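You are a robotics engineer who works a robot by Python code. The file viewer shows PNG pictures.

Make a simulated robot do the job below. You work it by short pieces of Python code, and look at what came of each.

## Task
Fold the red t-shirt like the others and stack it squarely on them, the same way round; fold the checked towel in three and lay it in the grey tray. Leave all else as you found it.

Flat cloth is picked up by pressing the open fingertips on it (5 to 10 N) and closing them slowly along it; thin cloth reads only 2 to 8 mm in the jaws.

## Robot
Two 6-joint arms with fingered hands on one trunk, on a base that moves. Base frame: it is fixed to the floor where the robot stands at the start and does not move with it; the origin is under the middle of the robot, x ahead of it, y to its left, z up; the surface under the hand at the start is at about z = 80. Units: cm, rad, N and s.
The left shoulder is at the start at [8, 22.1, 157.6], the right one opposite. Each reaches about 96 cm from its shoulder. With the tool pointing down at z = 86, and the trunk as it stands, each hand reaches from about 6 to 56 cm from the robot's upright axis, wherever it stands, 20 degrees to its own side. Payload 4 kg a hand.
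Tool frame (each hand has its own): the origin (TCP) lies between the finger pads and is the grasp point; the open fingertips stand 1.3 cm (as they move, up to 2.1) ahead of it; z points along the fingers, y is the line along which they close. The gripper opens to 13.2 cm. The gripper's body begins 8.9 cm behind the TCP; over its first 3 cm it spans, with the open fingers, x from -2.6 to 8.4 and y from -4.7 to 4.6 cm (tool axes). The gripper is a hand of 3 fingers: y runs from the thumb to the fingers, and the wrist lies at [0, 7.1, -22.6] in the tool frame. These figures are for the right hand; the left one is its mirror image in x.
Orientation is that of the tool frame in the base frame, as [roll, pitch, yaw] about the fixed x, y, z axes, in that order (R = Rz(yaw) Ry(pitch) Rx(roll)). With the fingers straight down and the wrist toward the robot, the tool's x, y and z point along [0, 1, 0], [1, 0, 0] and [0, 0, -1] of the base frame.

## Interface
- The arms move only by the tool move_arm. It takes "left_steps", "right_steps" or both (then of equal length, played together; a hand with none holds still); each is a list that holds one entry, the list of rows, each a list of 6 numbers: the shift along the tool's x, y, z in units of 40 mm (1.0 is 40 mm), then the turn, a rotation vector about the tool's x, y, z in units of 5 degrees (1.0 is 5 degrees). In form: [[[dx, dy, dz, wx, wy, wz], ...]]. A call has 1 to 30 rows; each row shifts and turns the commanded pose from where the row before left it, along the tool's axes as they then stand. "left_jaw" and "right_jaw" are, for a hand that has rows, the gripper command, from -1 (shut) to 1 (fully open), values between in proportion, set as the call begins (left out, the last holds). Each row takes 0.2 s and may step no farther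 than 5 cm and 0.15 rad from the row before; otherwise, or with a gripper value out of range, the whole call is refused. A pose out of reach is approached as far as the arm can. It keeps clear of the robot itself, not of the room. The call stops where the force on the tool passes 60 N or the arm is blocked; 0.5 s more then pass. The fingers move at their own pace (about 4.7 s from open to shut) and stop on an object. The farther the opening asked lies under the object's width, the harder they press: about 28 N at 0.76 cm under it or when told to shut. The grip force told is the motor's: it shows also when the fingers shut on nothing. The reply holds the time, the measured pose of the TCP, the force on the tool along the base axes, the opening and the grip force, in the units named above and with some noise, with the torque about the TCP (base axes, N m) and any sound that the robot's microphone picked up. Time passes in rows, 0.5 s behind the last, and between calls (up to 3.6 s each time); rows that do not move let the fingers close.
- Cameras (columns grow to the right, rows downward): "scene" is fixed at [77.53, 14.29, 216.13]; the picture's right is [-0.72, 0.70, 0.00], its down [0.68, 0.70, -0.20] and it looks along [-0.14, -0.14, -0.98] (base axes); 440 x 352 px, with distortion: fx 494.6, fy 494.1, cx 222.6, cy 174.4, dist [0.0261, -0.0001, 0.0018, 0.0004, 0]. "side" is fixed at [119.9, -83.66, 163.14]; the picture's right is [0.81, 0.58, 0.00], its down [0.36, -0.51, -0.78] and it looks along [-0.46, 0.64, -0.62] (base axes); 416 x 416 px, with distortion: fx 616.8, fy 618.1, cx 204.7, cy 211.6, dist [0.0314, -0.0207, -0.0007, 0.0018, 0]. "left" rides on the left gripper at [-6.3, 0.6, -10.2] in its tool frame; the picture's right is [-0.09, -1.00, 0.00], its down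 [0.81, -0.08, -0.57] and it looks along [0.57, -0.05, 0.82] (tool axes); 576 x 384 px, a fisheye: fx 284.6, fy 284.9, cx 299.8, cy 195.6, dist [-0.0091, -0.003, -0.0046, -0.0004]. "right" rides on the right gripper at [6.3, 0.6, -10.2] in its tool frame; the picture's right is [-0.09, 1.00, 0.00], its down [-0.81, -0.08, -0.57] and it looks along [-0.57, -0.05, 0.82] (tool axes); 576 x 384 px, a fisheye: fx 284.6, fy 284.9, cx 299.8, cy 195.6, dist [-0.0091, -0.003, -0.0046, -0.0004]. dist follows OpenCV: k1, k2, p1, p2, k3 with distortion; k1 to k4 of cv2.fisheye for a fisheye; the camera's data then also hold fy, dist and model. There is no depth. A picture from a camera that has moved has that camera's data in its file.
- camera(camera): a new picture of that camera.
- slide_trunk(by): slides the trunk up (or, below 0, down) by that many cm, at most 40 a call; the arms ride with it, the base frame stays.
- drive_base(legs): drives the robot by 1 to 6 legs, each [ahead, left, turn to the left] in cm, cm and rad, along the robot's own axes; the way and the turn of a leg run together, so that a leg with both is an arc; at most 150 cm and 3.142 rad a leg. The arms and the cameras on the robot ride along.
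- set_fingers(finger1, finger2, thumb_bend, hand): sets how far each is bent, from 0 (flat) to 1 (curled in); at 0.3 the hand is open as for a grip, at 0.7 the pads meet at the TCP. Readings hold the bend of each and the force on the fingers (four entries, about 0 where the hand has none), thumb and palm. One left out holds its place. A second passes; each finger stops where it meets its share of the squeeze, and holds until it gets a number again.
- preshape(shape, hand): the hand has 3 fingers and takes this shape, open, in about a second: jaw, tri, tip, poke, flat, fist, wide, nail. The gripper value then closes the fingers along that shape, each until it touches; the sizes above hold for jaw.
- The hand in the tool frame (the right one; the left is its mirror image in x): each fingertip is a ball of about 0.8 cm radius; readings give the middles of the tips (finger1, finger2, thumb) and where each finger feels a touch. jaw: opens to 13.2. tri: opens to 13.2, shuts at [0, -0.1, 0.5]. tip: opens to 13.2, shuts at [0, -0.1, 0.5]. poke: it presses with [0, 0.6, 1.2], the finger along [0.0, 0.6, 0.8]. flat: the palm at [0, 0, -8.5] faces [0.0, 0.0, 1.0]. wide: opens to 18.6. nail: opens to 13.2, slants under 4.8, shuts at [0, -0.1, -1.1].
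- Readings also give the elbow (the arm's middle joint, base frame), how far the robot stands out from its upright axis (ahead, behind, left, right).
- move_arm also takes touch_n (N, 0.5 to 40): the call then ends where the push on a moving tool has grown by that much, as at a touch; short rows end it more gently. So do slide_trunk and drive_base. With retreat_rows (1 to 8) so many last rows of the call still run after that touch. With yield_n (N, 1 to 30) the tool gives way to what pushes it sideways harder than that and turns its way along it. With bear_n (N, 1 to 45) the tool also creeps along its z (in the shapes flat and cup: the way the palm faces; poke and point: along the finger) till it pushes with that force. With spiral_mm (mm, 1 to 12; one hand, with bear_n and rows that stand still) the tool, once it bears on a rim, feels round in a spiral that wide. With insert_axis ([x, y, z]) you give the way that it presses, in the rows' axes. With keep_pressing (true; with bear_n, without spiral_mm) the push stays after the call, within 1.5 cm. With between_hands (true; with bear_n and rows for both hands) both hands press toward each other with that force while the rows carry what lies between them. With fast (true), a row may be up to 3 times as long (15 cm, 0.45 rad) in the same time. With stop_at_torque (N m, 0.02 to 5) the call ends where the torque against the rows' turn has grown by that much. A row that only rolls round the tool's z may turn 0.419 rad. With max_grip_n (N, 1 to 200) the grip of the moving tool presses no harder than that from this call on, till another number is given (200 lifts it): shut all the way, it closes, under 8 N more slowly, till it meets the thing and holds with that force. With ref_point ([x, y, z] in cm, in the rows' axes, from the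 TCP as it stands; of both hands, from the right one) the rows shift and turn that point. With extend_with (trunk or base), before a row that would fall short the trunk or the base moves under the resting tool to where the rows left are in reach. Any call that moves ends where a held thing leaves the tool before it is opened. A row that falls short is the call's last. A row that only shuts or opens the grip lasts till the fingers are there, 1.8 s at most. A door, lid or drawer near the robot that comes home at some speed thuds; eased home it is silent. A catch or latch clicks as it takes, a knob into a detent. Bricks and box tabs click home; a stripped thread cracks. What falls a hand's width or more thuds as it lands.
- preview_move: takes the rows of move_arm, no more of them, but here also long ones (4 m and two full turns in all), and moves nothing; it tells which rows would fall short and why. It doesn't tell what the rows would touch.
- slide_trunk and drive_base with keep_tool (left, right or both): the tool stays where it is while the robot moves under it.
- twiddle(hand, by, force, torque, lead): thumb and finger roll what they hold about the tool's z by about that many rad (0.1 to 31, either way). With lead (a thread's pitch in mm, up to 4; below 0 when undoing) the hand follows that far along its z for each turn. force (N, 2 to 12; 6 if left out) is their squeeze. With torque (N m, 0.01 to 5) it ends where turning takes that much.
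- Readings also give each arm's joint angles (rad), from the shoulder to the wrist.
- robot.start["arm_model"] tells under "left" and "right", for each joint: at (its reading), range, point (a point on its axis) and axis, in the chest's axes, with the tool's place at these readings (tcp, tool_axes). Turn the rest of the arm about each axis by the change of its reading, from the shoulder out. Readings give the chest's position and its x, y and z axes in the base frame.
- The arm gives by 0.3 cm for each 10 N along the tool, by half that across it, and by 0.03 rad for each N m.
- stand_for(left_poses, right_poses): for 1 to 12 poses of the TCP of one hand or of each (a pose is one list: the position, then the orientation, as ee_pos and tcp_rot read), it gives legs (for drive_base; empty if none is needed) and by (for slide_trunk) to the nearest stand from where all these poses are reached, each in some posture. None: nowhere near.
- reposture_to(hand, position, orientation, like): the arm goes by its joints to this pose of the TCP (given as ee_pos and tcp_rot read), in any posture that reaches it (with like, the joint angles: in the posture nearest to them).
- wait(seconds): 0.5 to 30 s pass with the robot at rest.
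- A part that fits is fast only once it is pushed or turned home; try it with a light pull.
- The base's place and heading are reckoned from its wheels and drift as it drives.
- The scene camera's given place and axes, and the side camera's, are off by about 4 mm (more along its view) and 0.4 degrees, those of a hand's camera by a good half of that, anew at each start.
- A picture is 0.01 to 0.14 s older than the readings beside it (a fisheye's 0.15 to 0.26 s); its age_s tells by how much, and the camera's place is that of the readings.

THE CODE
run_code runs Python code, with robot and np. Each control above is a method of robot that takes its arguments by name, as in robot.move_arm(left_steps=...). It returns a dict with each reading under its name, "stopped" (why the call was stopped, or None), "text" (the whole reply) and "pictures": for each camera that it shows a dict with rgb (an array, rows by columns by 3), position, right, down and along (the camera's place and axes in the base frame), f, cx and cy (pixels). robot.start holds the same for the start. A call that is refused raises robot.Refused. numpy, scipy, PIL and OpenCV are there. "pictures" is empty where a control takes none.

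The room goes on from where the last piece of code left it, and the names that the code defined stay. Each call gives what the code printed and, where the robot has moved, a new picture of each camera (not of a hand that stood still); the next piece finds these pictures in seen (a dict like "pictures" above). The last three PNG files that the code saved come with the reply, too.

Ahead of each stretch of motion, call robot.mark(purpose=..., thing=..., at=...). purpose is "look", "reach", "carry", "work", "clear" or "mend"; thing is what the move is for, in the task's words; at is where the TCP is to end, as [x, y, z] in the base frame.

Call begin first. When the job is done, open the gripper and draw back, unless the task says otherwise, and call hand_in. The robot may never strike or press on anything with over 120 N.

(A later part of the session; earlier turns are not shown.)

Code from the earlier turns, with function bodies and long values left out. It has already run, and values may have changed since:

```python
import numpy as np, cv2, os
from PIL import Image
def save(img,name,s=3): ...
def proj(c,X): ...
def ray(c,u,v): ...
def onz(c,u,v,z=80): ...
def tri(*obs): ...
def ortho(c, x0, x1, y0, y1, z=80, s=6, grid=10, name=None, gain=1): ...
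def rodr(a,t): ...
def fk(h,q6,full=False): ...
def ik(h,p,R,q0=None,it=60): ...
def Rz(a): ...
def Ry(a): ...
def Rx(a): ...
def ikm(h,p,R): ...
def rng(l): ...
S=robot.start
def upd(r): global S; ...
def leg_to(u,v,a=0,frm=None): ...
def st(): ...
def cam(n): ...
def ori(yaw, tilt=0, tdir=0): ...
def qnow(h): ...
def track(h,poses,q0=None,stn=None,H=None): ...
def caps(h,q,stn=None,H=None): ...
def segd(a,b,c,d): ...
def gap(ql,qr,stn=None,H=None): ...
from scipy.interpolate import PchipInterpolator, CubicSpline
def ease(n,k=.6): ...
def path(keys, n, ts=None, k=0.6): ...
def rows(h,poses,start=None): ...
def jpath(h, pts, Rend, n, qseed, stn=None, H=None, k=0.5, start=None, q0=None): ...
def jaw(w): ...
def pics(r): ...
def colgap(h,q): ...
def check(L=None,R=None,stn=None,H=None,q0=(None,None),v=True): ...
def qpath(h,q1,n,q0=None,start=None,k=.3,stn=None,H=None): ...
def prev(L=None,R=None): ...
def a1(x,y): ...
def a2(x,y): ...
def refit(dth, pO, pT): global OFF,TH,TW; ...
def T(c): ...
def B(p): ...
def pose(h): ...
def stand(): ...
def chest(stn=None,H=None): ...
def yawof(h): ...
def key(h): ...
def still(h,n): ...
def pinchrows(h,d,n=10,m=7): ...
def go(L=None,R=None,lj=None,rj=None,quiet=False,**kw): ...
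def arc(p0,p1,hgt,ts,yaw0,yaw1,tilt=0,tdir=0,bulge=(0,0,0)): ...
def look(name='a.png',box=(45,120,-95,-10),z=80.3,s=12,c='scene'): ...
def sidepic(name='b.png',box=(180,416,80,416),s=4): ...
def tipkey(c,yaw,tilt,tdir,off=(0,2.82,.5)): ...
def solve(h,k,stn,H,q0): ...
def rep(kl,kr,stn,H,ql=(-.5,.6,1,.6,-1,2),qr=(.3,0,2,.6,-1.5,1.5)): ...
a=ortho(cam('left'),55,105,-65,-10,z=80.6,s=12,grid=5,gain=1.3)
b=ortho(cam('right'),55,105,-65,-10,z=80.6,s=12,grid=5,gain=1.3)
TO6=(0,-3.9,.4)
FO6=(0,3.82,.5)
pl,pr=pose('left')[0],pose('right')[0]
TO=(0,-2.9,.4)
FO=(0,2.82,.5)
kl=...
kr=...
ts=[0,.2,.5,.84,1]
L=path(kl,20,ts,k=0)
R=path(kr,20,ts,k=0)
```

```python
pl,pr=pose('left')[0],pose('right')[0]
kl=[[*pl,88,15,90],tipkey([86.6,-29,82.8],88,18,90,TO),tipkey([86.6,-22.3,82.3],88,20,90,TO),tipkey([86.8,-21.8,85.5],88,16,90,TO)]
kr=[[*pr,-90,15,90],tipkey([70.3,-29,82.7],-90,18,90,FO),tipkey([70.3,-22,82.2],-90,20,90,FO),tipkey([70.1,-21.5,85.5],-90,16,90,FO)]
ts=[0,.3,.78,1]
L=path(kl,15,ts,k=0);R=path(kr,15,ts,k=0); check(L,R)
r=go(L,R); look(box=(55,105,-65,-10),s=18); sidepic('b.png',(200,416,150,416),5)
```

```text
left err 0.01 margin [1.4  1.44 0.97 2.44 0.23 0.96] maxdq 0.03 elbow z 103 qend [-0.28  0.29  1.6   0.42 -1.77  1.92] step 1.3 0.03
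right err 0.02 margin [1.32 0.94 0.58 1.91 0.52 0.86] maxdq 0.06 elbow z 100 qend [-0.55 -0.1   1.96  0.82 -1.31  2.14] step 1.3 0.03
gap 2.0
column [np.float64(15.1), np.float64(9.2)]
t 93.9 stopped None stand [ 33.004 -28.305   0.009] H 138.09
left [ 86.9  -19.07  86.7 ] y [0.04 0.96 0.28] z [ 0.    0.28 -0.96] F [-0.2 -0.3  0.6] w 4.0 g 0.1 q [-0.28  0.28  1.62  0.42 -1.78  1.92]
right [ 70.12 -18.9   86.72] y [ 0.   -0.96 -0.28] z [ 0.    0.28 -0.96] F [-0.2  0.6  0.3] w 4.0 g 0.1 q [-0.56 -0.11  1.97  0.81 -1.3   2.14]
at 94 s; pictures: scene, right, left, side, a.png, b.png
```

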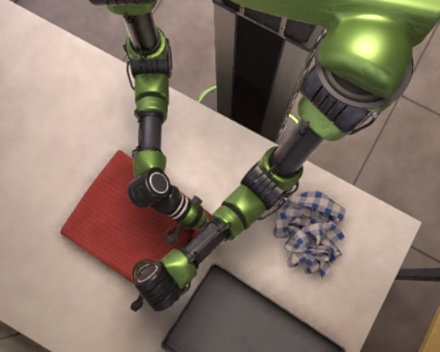

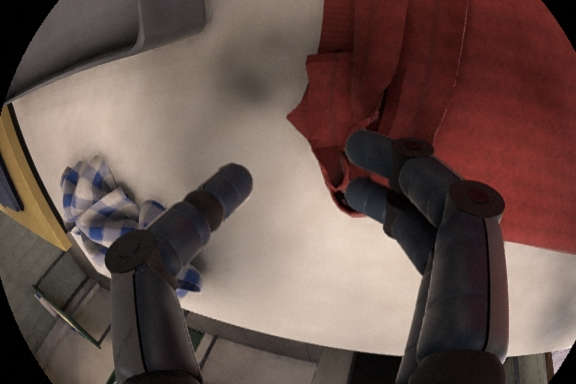

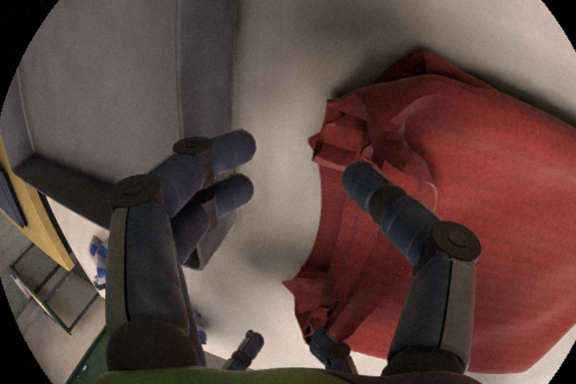

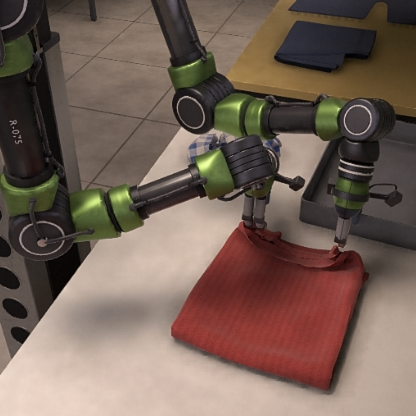

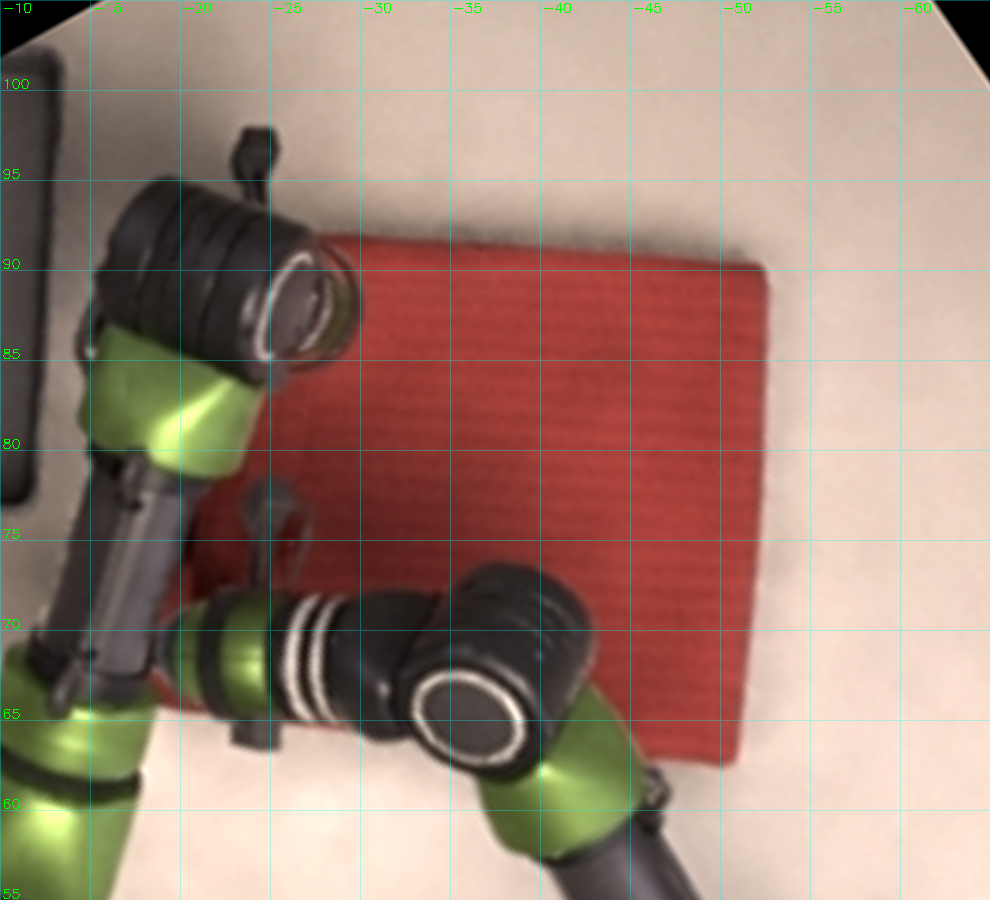

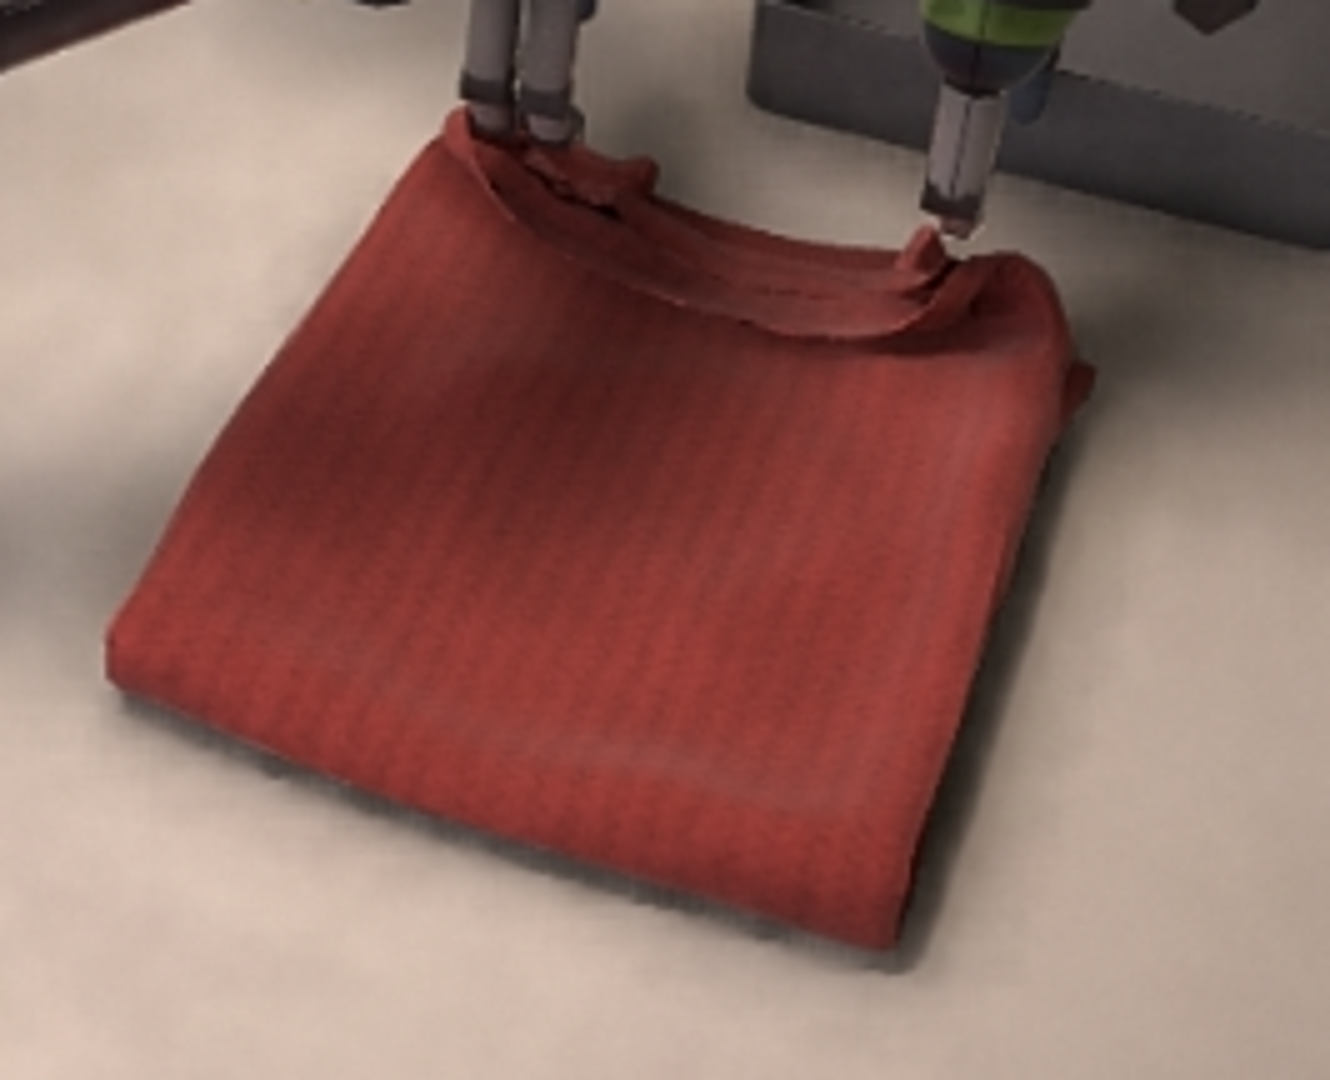

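```python
cl,cr=cam('left'),cam('right')
save(np.clip(cr['rgb'][0:280,230:520]*1.9,0,255).astype(np.uint8),'a.png',3.8)
save(np.clip(cl['rgb'][30:384,250:520]*1.6,0,255).astype(np.uint8),'b.png',3.2)
a=ortho(cl,58,98,-40,-8,z=81,s=20,grid=5,gain=1.5);b=ortho(cr,58,98,-40,-8,z=81,s=20,grid=5,gain=1.8)
Image.fromarray(np.hstack([a,b])).save('c.png')
```

```text
at 94 s; pictures: a.png, b.png, c.png
```

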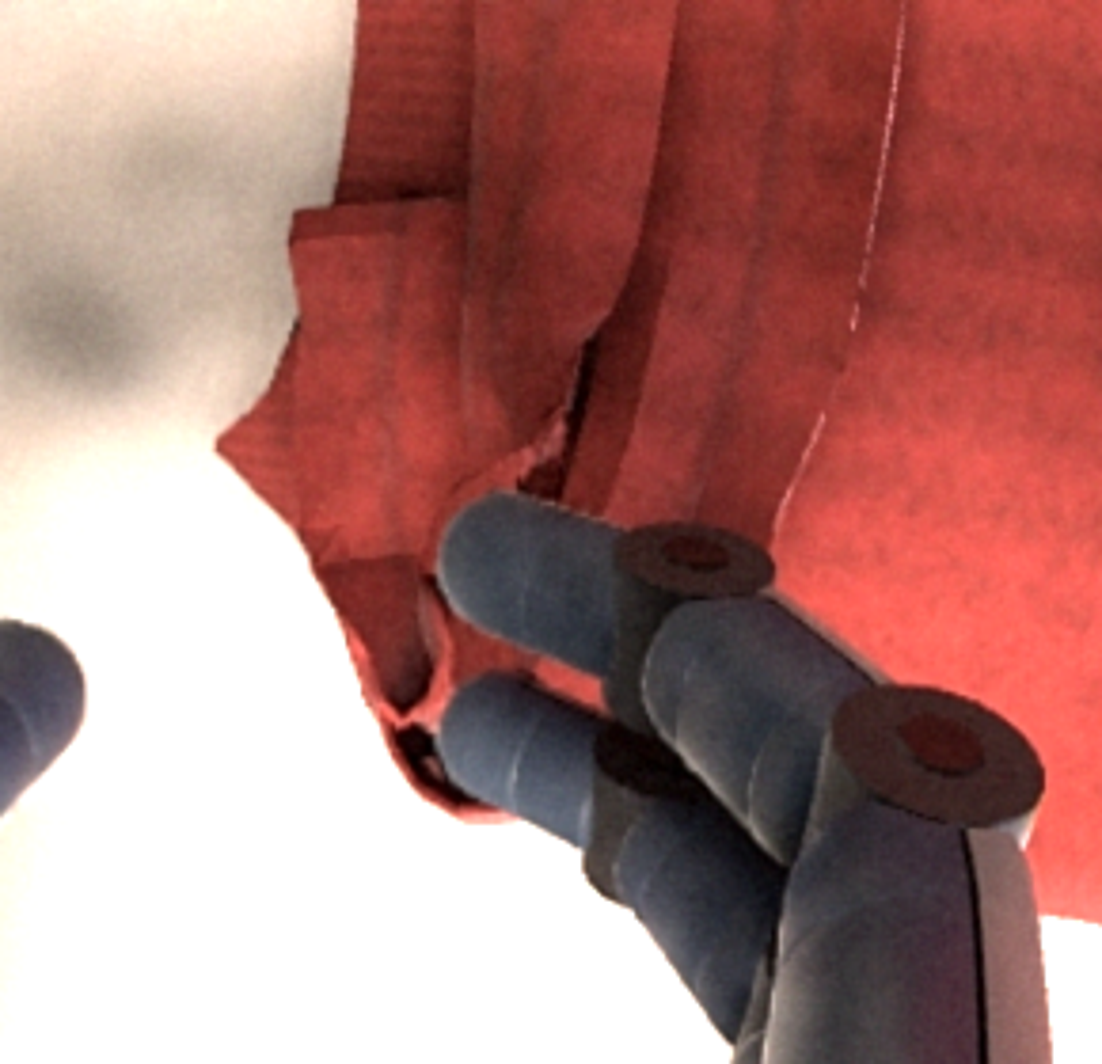

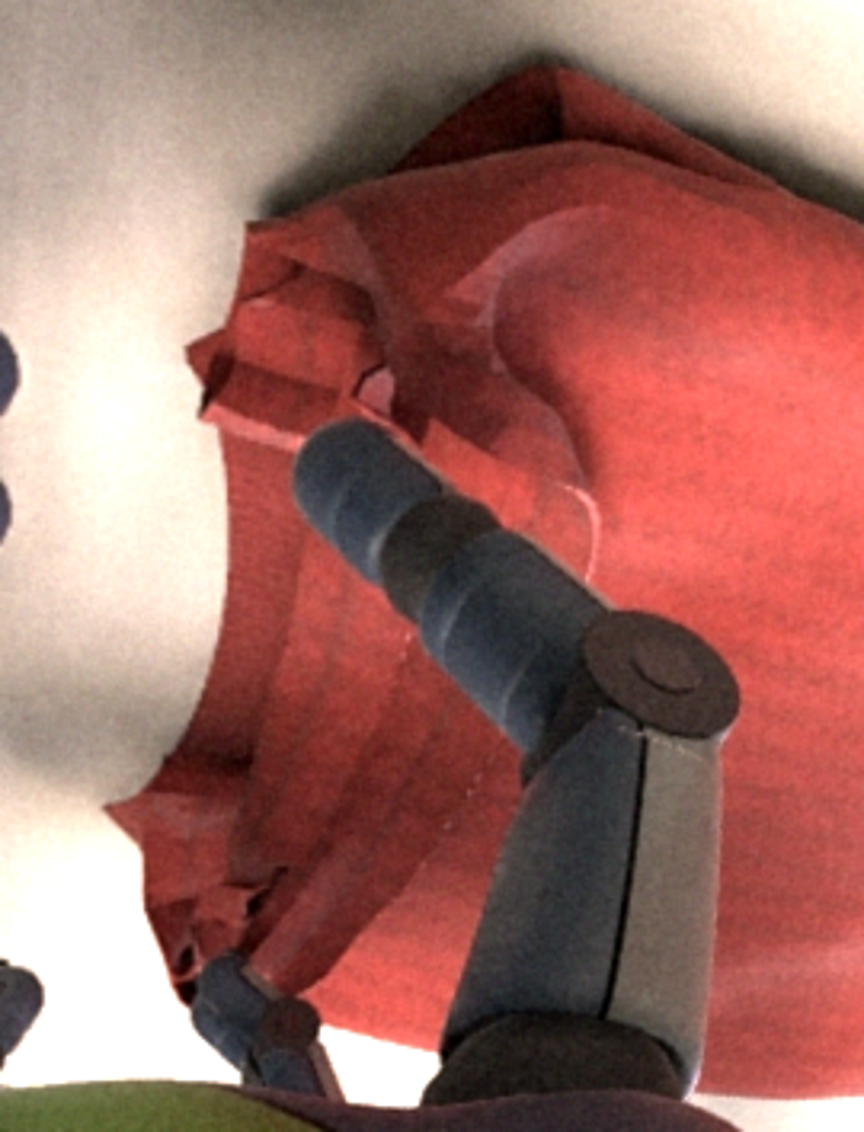

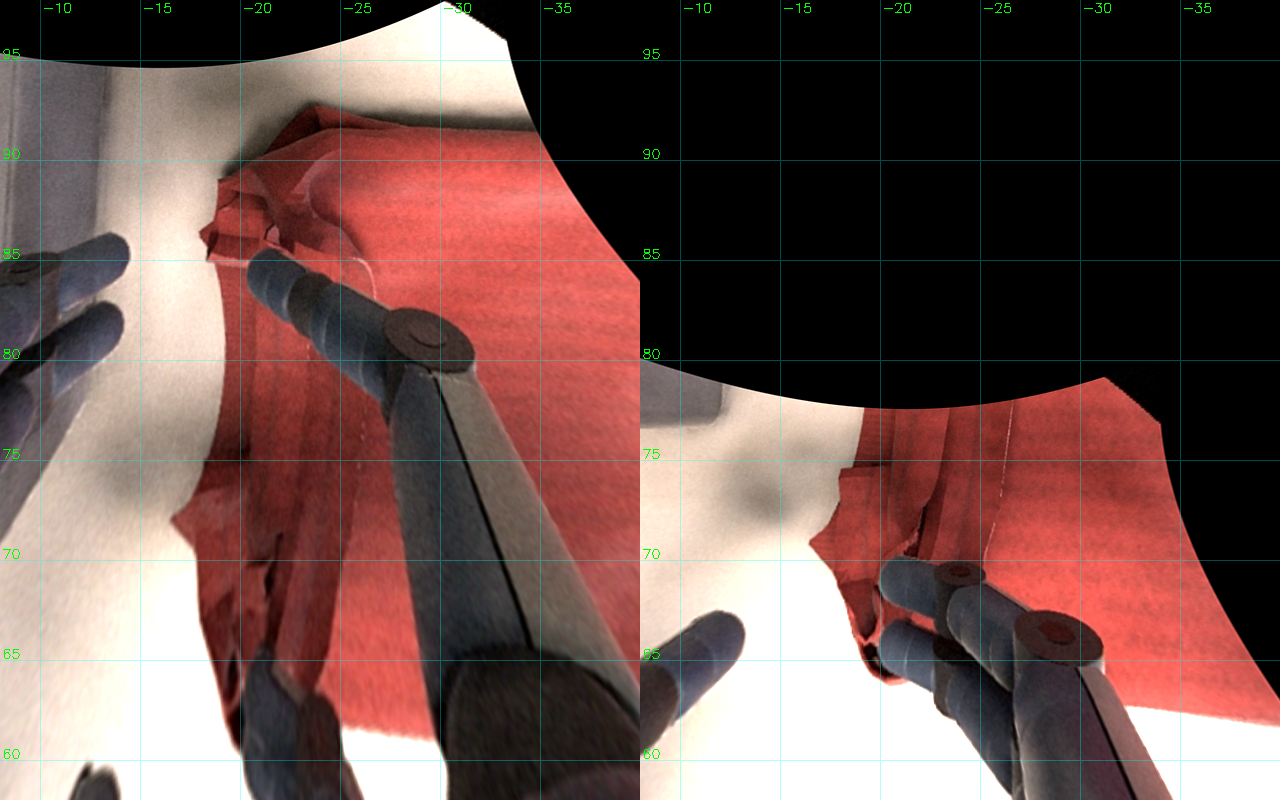

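```python
pl,pr=pose('left')[0],pose('right')[0]
L=path([[*pl,88,16,90],[88.2,-23.2,86.5,68,-2,68],[88.5,-24.1,83.6,62,-7,62]],11)
R=path([[*pr,-90,16,90],[68.6,-21.3,87,-86,-2,93],[68.3,-21.9,83.6,-85,-7,95]],11)
check(L,R)
robot.mark(purpose='reach',thing='folded red t-shirt, at the shoulders',at=B([88.5,-24.1,82]))
r=go(L,R,lj=jaw(4.7),rj=jaw(4.7),quiet=True); r=go(still('left',9),still('right',9),bear_n=8)
cl,cr=cam('left'),cam('right')
Image.fromarray(np.hstack([np.clip(c['rgb'][40:320,160:440]*1.7,0,255).astype(np.uint8) for c in (cl,cr)])).resize((1400,700),Image.BICUBIC).save('a.png')
```

```text
left err 0.02 margin [1.59 1.44 0.97 2.05 0.14 1.1 ] maxdq 0.07 elbow z 103 qend [-0.19  0.42  1.25  0.82 -1.86  1.44] step 1.2 0.074
right err 0.01 margin [1.16 1.06 0.58 2.07 0.46 0.72] maxdq 0.04 elbow z 100 qend [-0.71 -0.04  1.9   0.46 -1.51  2.25] step 1.3 0.051
gap 1.7
column [np.float64(15.3), np.float64(11.7)]
t 98.6 stopped None stand [ 33.007 -28.296   0.009] H 138.1
left [ 88.46 -24.26  82.16] y [ 0.46  0.88 -0.12] z [-0.06 -0.11 -0.99] F [-0.8  1.1  8.6] w 4.69 g 0.0 q [-0.2   0.41  1.24  0.81 -1.83  1.42]
right [ 68.3  -22.12  81.97] y [ 0.09 -0.99  0.12] z [ 0.01 -0.12 -0.99] F [-0.4  0.7  5.3] w 4.73 g 0.0 q [-0.7  -0.06  1.88  0.46 -1.47  2.23]
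at 99 s; pictures: scene, right, left, side, a.png
```

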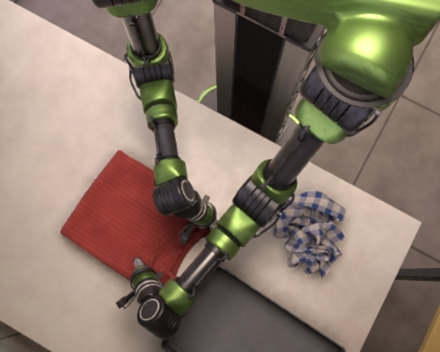

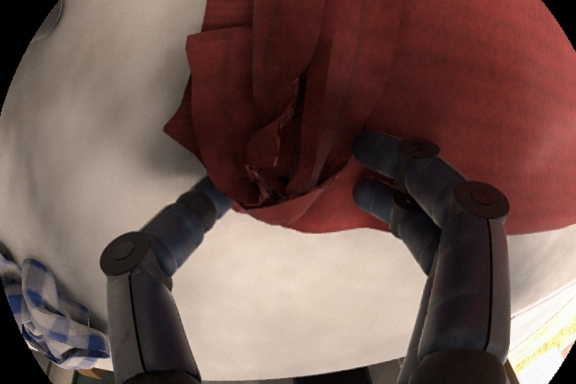

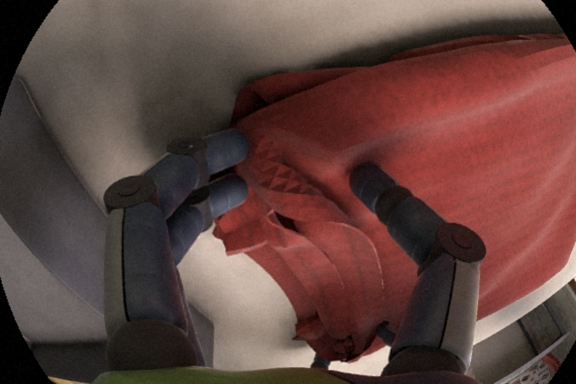

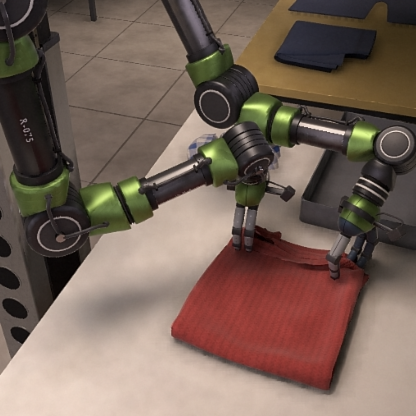

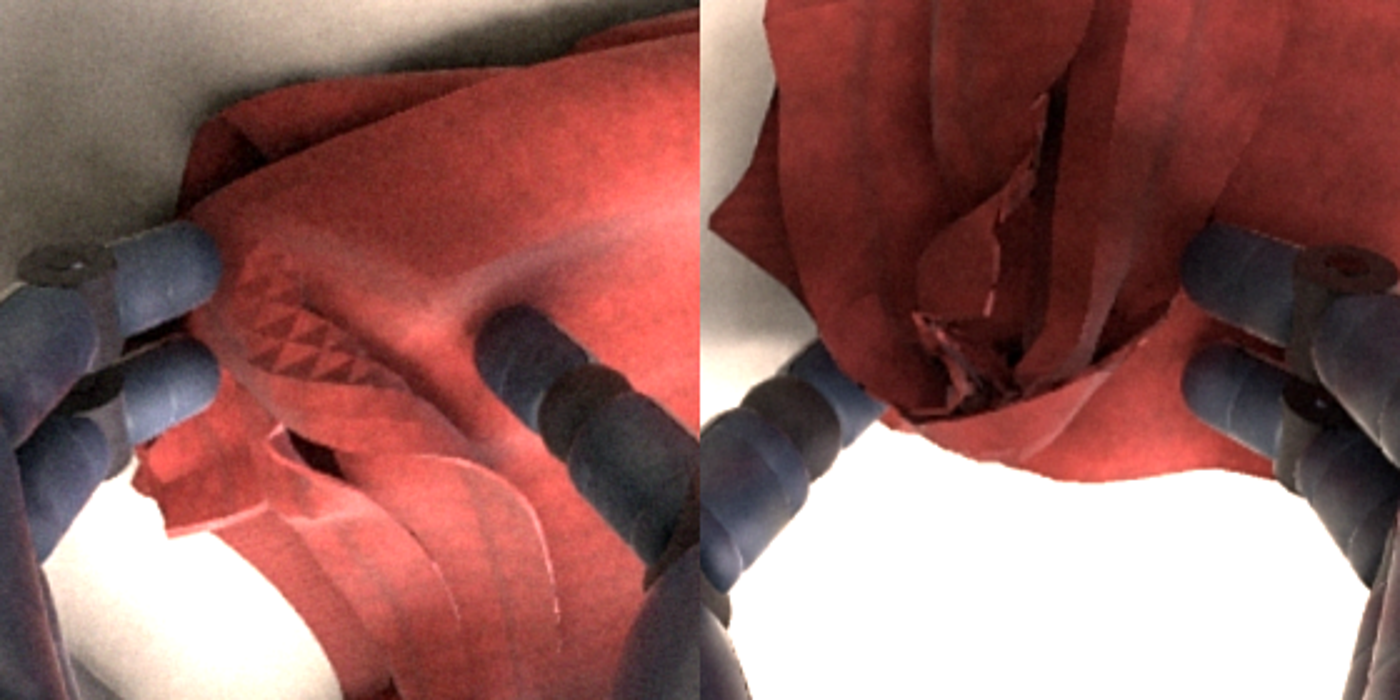

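```python
go(still('left',2),still('right',2),bear_n=9,quiet=True)
robot.mark(purpose='carry',thing='folded red t-shirt to the stack',at=B([81,-106,86]))
r=go(pinchrows('left',-1.6,10,6),pinchrows('right',1.6,10,6),lj=-1,rj=-1,bear_n=9)
print(S['left_fingertips'],S['right_fingertips'])
pl,pr=pose('left')[0],pose('right')[0]
L=path([[*pl,62,-7,62],[*(pl+[0,-.7,5]),62,-3,62],[*(pl+[0,-2.5,12]),64,0,62]],9)
R=path([[*pr,-85,-7,95],[*(pr+[0,-.7,5]),-85,-3,95],[*(pr+[-.3,-2.5,12.2]),-85,0,95]],9)
check(L,R); r=go(L,R)
cl,cr=cam('left'),cam('right')
Image.fromarray(np.hstack([np.clip(c['rgb'][20:340,140:460]*1.5,0,255).astype(np.uint8) for c in (cl,cr)])).resize((1400,700),Image.BICUBIC).save('a.png')
sidepic('b.png',(130,416,150,416),4.5); save(cam('scene')['rgb'][130:330,40:260],'c.png',5)
```

```text
t 102.3 stopped None stand [ 33.004 -28.305   0.009] H 138.09
left [ 87.8  -25.64  82.03] y [ 0.46  0.88 -0.12] z [-0.06 -0.11 -0.99] F [0.8 0.8 5.8] w 0.88 g 28.3 q [-0.22  0.39  1.25  0.82 -1.81  1.44]
right [ 68.47 -23.79  81.96] y [ 0.09 -0.99  0.13] z [ 0.01 -0.12 -0.99] F [ 0.3 -1.4  7.3] w 1.35 g 28.3 q [-0.67 -0.08  1.9   0.47 -1.48  2.2 ]
[[-1.21, 0.79, 0.65], [1.22, 1.12, 0.57], [-0.06, -1.67, 0.42]] [[1.13, 1.09, 0.4], [-1.12, 1.25, 0.36], [0.02, -0.99, 0.13]]
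left err 0.02 margin [1.55 1.56 1.03 2.06 0.03 1.25] maxdq 0.05 elbow z 105 qend [-0.32  0.45  1.54  0.77 -1.98  1.75] step 1.8 0.021
right err 0.01 margin [1.22 1.07 0.34 2.23 0.23 0.72] maxdq 0.05 elbow z 100 qend [-0.53 -0.05  2.22  0.63 -1.77  2.28] step 1.8 0.021
gap 2.2
column [np.float64(16.4), np.float64(11.8)]
t 105.0 stopped None stand [ 33.004 -28.305   0.009] H 138.09
left [ 87.68 -28.2   93.71] y [ 0.45  0.9  -0.01] z [-0.01 -0.   -1.  ] F [-0.8 -0.3 -0.5] w 0.95 g 28.6 q [-0.32  0.44  1.55  0.77 -1.98  1.75]
right [ 68.18 -26.37  93.94] y [ 0.08 -1.   -0.  ] z [-0.01  0.   -1.  ] F [ 0.1 -0.  -0.6] w 1.33 g 27.9 q [-0.54 -0.07  2.24  0.63 -1.77  2.29]
at 105 s; pictures: scene, right, left, side, a.png, b.png, c.png
```

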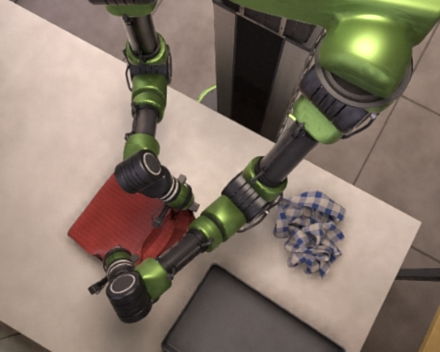

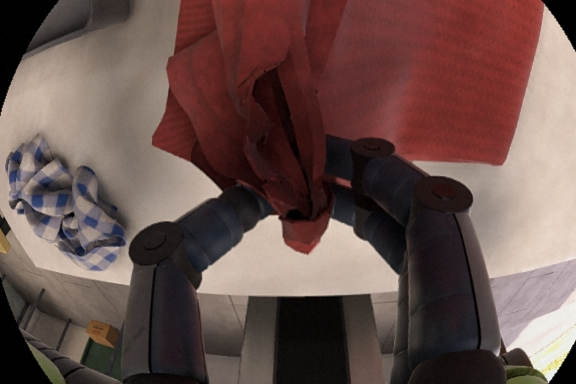

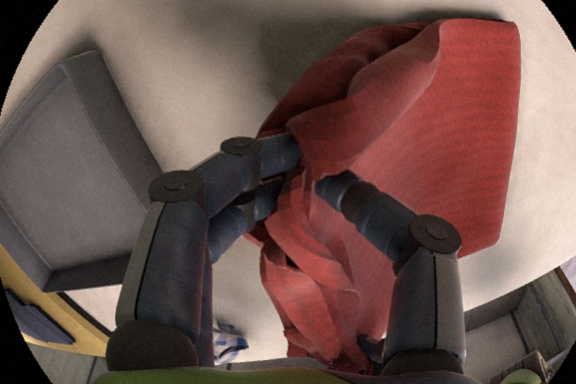

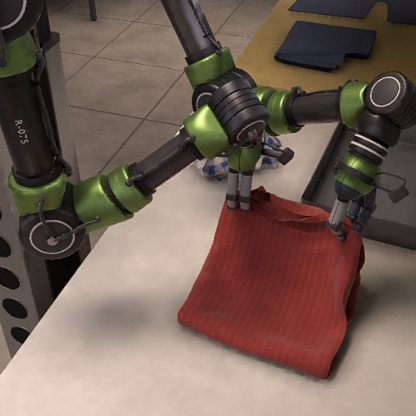

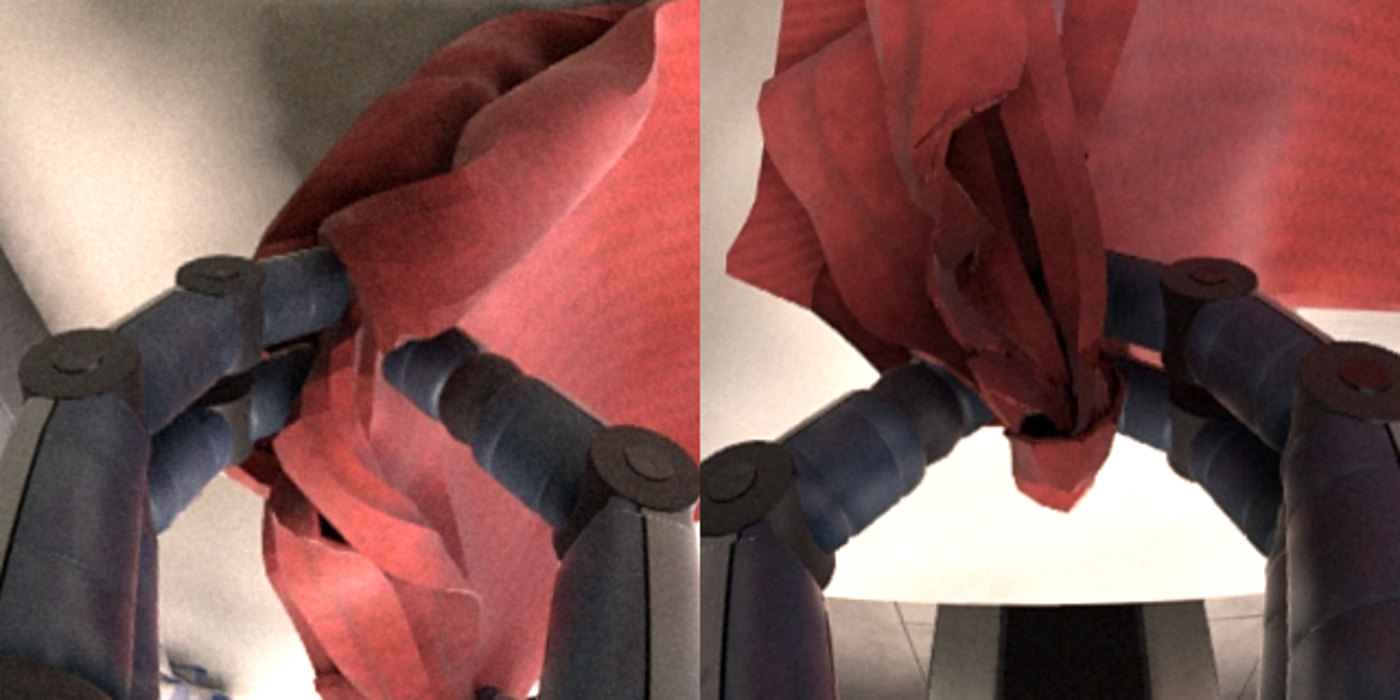

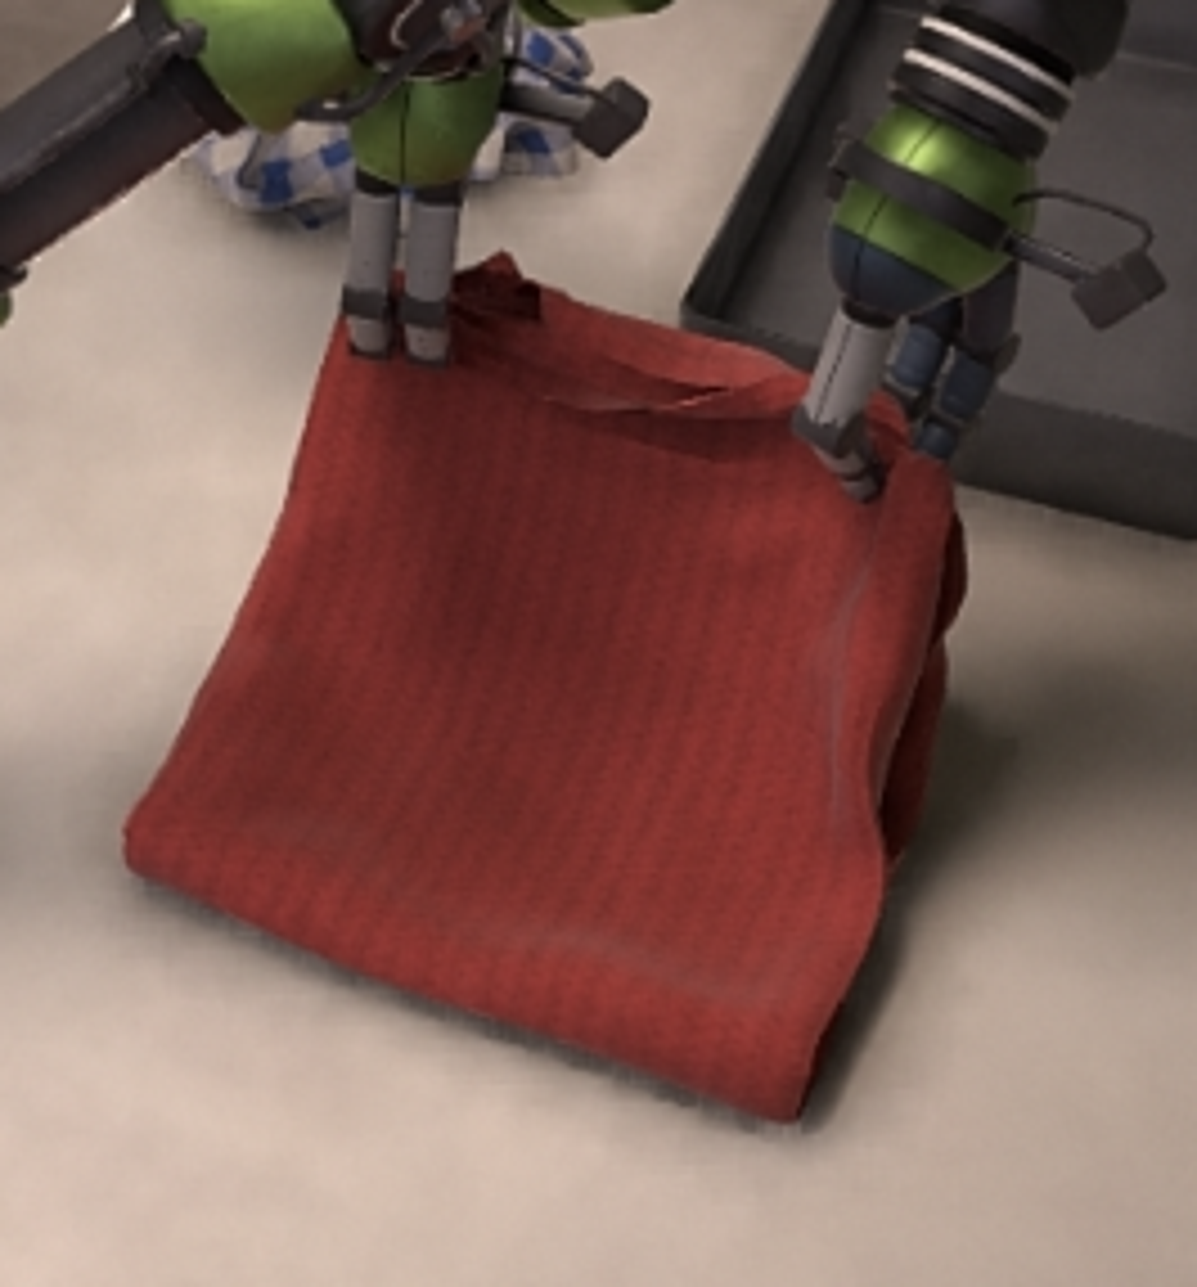

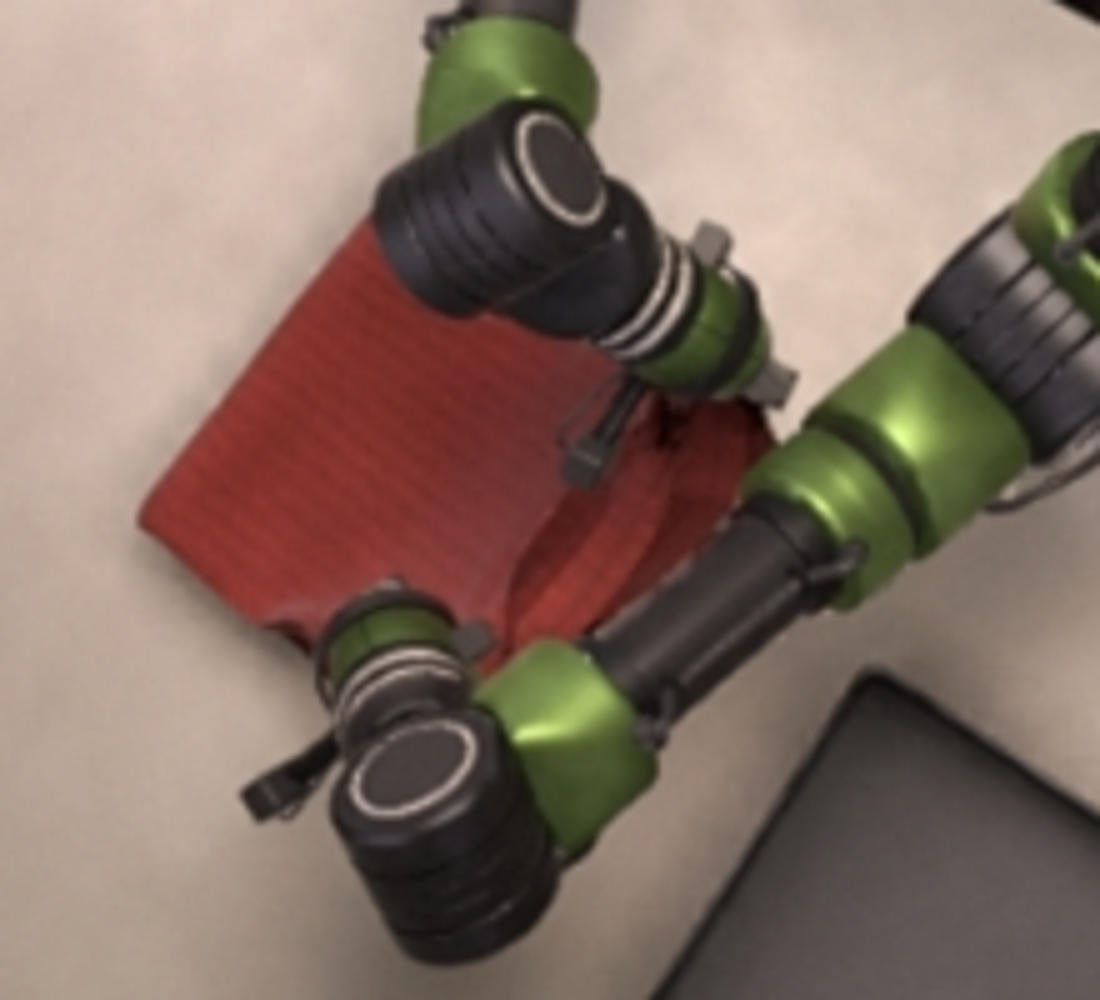

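```python
def ori2(yaw,tu,tv): return ori(yaw,np.hypot(tu,tv),np.degrees(np.arctan2(tv,tu)))
def path2(keys,n,ts=None,k=.6):
    K=np.array(keys,float)
    if ts is None:
        d=np.maximum(np.linalg.norm(np.diff(K[:,:3],axis=0),axis=1),np.linalg.norm(np.diff(K[:,3:6],axis=0),axis=1)*.55)+1e-3
        ts=np.r_[0,np.cumsum(d)]/d.sum()
    return [(a[:3],ori2(*a[3:])) for a in PchipInterpolator(ts,K)(ease(n,k))]
def key2(h,R=None,p=None,near=None):
    if R is None: p,R=pose(h)
    z=R[:,2]; t=np.degrees(np.arccos(np.clip(-z[2],-1,1))); d=np.degrees(np.arctan2(z[1],z[0]))
    y=((Rz(d)@Ry(-t)@Rz(-d)).T@R)[:,1]; yaw=np.degrees(np.arctan2(y[1],y[0]))
    if near is None:
        q7=qnow(h)[5]*(1 if h=='left' else -1)
        if q7>1.2 and yaw<-60: yaw+=360
        if q7<-1.2 and yaw>60: yaw-=360
    else: yaw+=360*round((near-yaw)/360)
    return [*p,yaw,t*np.cos(np.radians(d)),t*np.sin(np.radians(d))]
def extent(h,Q,stn,H):
    return min(min(a[1],b[1])-r for q in Q for a,b,r in caps(h,q,stn,H))
def turnpaths(pl,pr,cend,n,zl,trs=(38,14),lroll=22,lyaw=176):
    c0=(pl+pr)/2; d=pl-pr; a0=np.degrees(np.arctan2(d[1],d[0])); h0=np.linalg.norm(d[:2])/2; L=[];R=[]
    for t in ease(n,.5):
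        c=c0+(np.array([*cend,zl])-c0)*t; a=a0+(90-a0)*t; e=np.array([np.cos(np.radians(a)),np.sin(np.radians(a)),0]); h=h0+.3*min(1,3*t)
        s=min(1,2.5*t)
        tl=-e[:2]*lroll*s
        L.append((c+e*h,ori2(64+(lyaw-64)*t+12*np.sin(np.pi*t),*tl)))
        tr=np.array([trs[0]*min(1,1.3*t),trs[1]*t])
        R.append((c-e*h,ori2(-85+83*t,*tr)))
    return L,R
H=157.6; dz=np.array([0,0,H-S['chest position'][2]])
pl,pr=pose('left')[0]+dz,pose('right')[0]+dz
L,R=turnpaths(pl,pr,(33+25,-28.3-2.5),24,115)
q=check(L,R,H=H,q0=(qnow('left'),qnow('right')))
stn=(24,-114,0)
L2=path2([[49,-106.4,115,176,0,-22],[48.5,-106.4,110.5,176,0,-22],[62,-106.4,98.5,180,-5,-20],[77,-106.4,86.8,182,-8,-18]],20)
R2=path2([[49,-126.6,115,-2,38,14],[48.5,-126.6,110.5,-2,36,14],[62,-126.6,98.5,-4,22,8],[77,-126.6,86.8,-6,2,0]],20)
check(L2,R2,stn=stn,H=H,q0=q)
print(np.c_[track('left',L2,q[0],stn,H)][::3].round(2)); print(np.c_[track('right',R2,q[1],stn,H)][::3].round(2))
print(extent('right',track('right',R2,q[1],stn,H)[0],stn,H))
```

```text
left err 5.08 margin [1.55 0.34 0.   2.08 0.05 0.  ] maxdq 0.11 elbow z 120 qend [ 0.01 -0.82  2.57  0.64 -1.02  3.  ] step 1.8 0.125
right err 4.64 margin [1.34 0.38 0.   2.19 0.13 0.76] maxdq 0.14 elbow z 120 qend [-0.19 -0.77  2.57  0.31 -1.79  0.19] step 1.2 0.091
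gap 3.1
column [np.float64(3.4), np.float64(6.4)]
left err 4.88 margin [1.76 0.28 0.   2.24 1.01 0.  ] maxdq 0.1 elbow z 120 qend [-0.1   0.17  1.09  0.51 -0.69  3.  ] step 3.2 0.025
right err 3.69 margin [1.51 0.34 0.   2.57 0.   2.65] maxdq 0.16 elbow z 120 qend [-0.17  0.53  0.61  0.17 -1.79  0.25] step 3.2 0.049
gap 13.1
column [np.float64(3.3), np.float64(6.8)]
[[ 0.02 -0.84  2.57  0.62 -1.    3.    4.57]
 [-0.03 -0.84  2.48  0.6  -0.9   3.    4.01]
 [-0.05 -0.69  2.29  0.59 -0.89  3.    4.24]
 [-0.05 -0.43  2.01  0.57 -0.92  3.    4.88]
 [-0.07 -0.21  1.71  0.54 -0.87  3.    4.67]
 [-0.09 -0.02  1.4   0.52 -0.79  3.    4.12]
 [-0.1   0.13  1.15  0.51 -0.71  3.    3.49]]
[[-0.29 -0.78  2.57  0.29 -1.75  0.28  3.69]
 [-0.36 -0.81  2.56  0.26 -1.74  0.35  0.01]
 [-0.26 -0.62  2.36  0.27 -1.85  0.29  0.  ]
 [-0.2  -0.32  2.05  0.25 -1.98  0.28  0.  ]
 [-0.18 -0.06  1.68  0.23 -2.01  0.28  0.  ]
 [-0.17  0.19  1.25  0.2  -1.96  0.27  0.  ]
 [-0.17  0.44  0.78  0.18 -1.84  0.26  0.01]]
-150.5141575217817
at 105 s; pictures: none, as the robot has not moved
```

```python
for stn in ((22,-114,0),(22,-118,0)):
  for p in ([49,-106.4,111],[62,-106.4,98.5],[77,-106.4,86.8]):
    s=''
    for tu in (-15,0,15):
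      for tv in (-35,-20,0,20):
        q=np.array([0,-.3,2,.3,-1,2.5]);best=None
        for yaw in range(140,200,4):
            Q,E=track('left',[(np.array(p,float),ori2(yaw,tu,tv))],q,stn,157.6);q=Q[0]
            if E[0]<.1 and q[5]<2.96 and q[2]<2.54: best=yaw
        s+=f'{best} '
      s+='| '
    print(stn,p,s)
```

```text
(22, -114, 0) [49, -106.4, 111] 156 144 None None | 164 148 None None | 168 148 None None | 
(22, -114, 0) [62, -106.4, 98.5] 164 156 148 140 | 168 160 148 None | 176 160 144 None | 
(22, -114, 0) [77, -106.4, 86.8] 180 168 156 144 | 180 168 156 144 | 188 172 152 None | 
(22, -118, 0) [49, -106.4, 111] 164 152 140 None | 172 160 None None | 184 160 None None | 
(22, -118, 0) [62, -106.4, 98.5] 168 160 152 144 | 176 164 152 144 | 184 168 152 None | 
(22, -118, 0) [77, -106.4, 86.8] 180 172 160 148 | 184 176 160 148 | 192 180 160 144 |
at 105 s; pictures: none, as the robot has not moved
```

```python
def wallgap(Q,stn,H):
    m=99
    for q in Q:
        for a,b,r in caps('right',q,stn,H):
            X=a+(b-a)*np.linspace(0,1,6)[:,None]
            m=min(m,(np.hypot(np.maximum(18-X[:,0],0),np.maximum(X[:,1]+155,0))-r).min())
    return round(m,1)
H=157.6
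L,R=turnpaths(pl,pr,(33+28,-28.3+.5),24,114.5,trs=(34,14),lroll=28,lyaw=160)
q=check(L,R,H=H,q0=(qnow('left'),qnow('right')))
stn=(21,-117,0)
L2=path2([[49,-106.4,114.5,160,0,-28],[48.5,-106.4,110.5,162,0,-28],[62,-106.4,98.5,168,0,-28],[77,-106.4,86.8,174,-3,-26]],20)
R2=path2([[49,-126.6,114.5,-2,34,14],[48.5,-126.6,110.5,-2,33,14],[62,-126.6,98.5,-4,24,8],[77,-126.6,86.8,-6,9,0]],20)
check(L2,R2,stn=stn,H=H,q0=q)
print(np.c_[track('left',L2,q[0],stn,H)][::3].round(2)); print(np.c_[track('right',R2,q[1],stn,H)][::3].round(2))
print(wallgap(track('right',R2,q[1],stn,H)[0],stn,H))
print(np.c_[track('left',L,None,None,H)][::3].round(2));print(np.c_[track('right',R,None,None,H)][::3].round(2))
```

```text
left err 0.02 margin [1.56 0.49 0.   1.94 0.04 0.1 ] maxdq 0.1 elbow z 120 qend [ 0.05 -0.66  2.56  0.68 -1.21  2.9 ] step 1.7 0.118
right err 2.06 margin [1.34 0.58 0.   2.17 0.   0.76] maxdq 0.11 elbow z 120 qend [-0.42 -0.56  2.57  0.31 -2.01  0.5 ] step 1.0 0.089
gap 3.1
column [np.float64(2.7), np.float64(8.7)]
left err 0.02 margin [1.79 0.44 0.02 2.16 0.82 0.13] maxdq 0.1 elbow z 120 qend [-0.02  0.19  1.06  0.7  -0.65  2.79] step 3.1 0.017
right err 1.19 margin [1.41 0.52 0.   2.56 0.02 2.49] maxdq 0.16 elbow z 120 qend [-0.22  0.55  0.59  0.18 -1.66  0.29] step 3.1 0.038
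gap 12.5
column [np.float64(2.1), np.float64(8.1)]
[[ 0.08 -0.69  2.54  0.7  -1.19  2.86  0.  ]
 [ 0.06 -0.71  2.43  0.7  -1.07  2.82  0.  ]
 [ 0.03 -0.58  2.24  0.68 -0.99  2.84  0.  ]
 [ 0.01 -0.36  1.97  0.66 -0.93  2.88  0.  ]
 [-0.   -0.18  1.67  0.66 -0.83  2.87  0.  ]
 [-0.01  0.    1.37  0.67 -0.75  2.85  0.  ]
 [-0.02  0.15  1.12  0.69 -0.67  2.81  0.  ]]
[[-0.45 -0.58  2.57  0.3  -1.99  0.52  1.19]
 [-0.45 -0.63  2.49  0.29 -1.88  0.48  0.  ]
 [-0.36 -0.48  2.29  0.29 -1.9   0.41  0.  ]
 [-0.29 -0.23  1.97  0.26 -1.95  0.36  0.  ]
 [-0.25 -0.    1.61  0.23 -1.92  0.34  0.  ]
 [-0.23  0.24  1.2   0.21 -1.85  0.32  0.  ]
 [-0.22  0.47  0.75  0.19 -1.72  0.3   0.01]]
3.5
[[-0.31  0.44  1.55  0.78 -1.97  1.8   0.02]
 [-0.27  0.41  1.59  0.81 -1.93  2.03  0.  ]
 [-0.2   0.35  1.66  0.86 -1.87  2.3   0.  ]
 [-0.11  0.24  1.77  0.92 -1.81  2.58  0.  ]
 [-0.04  0.04  2.03  0.86 -1.71  2.75  0.  ]
 [ 0.01 -0.17  2.25  0.8  -1.59  2.85  0.  ]
 [ 0.05 -0.38  2.42  0.74 -1.45  2.89  0.  ]
 [ 0.06 -0.57  2.52  0.7  -1.3   2.9   0.  ]]
[[-0.53 -0.08  2.24  0.64 -1.77  2.24  0.02]
 [-0.51 -0.16  2.32  0.67 -1.8   2.08  0.  ]
 [-0.49 -0.26  2.41  0.69 -1.84  1.85  0.  ]
 [-0.45 -0.37  2.49  0.67 -1.89  1.56  0.  ]
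 [-0.42 -0.48  2.56  0.6  -1.92  1.24  0.  ]
 [-0.4  -0.54  2.57  0.5  -1.92  0.93  1.21]
 [-0.39 -0.56  2.57  0.41 -1.95  0.7   1.82]
 [-0.4  -0.55  2.57  0.35 -2.01  0.56  1.98]]
at 105 s; pictures: none, as the robot has not moved
```

```python
r=upd(robot.slide_trunk(by=19.5)); st()
pl,pr=pose('left')[0],pose('right')[0]
L,R=turnpaths(pl,pr,(33+30,-28.3+.5),24,113.5,trs=(36,14),lroll=28,lyaw=160)
check(L,R); prev(L,R); sidepic('b.png',(0,416,100,416),2.6)
```

```text
t 107.8 stopped None stand [ 33.004 -28.305   0.009] H 157.63
left [ 87.67 -28.16 113.04] y [0.45 0.9  0.  ] z [-0.  0. -1.] F [-0.2  0.2 -0.8] w 0.95 g 28.4 q [-0.32  0.44  1.56  0.76 -1.98  1.74]
right [ 68.15 -26.36 113.29] y [ 0.08 -1.   -0.  ] z [-0.01  0.   -1.  ] F [ 0.4  0.2 -0.6] w 1.33 g 27.6 q [-0.54 -0.07  2.23  0.63 -1.76  2.29]
left err 0.02 margin [1.56 0.55 0.06 1.94 0.04 0.09] maxdq 0.09 elbow z 120 qend [ 0.04 -0.6   2.51  0.67 -1.21  2.91] step 1.6 0.118
right err 0.47 margin [1.34 0.57 0.   2.18 0.03 0.77] maxdq 0.11 elbow z 120 qend [-0.39 -0.56  2.57  0.28 -1.97  0.46] step 0.9 0.09
gap 3.2
column [np.float64(2.9), np.float64(8.6)]
['right hand would fall short: row 16 (row 16: joint 3 at its end (1 is at the shoulder); short by 0.6 cm and 0.087 rad; no clear posture reaches the last pose from here; it does with the base 0.0 cm ahead and -10.0 to the left; it does with the tool turned by [0.209, 0.035, 0.157] rad about the base axes; with extend_with the robot looks for a place from which the rows are in reach)']
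at 109 s; pictures: scene, right, left, side, b.png
```

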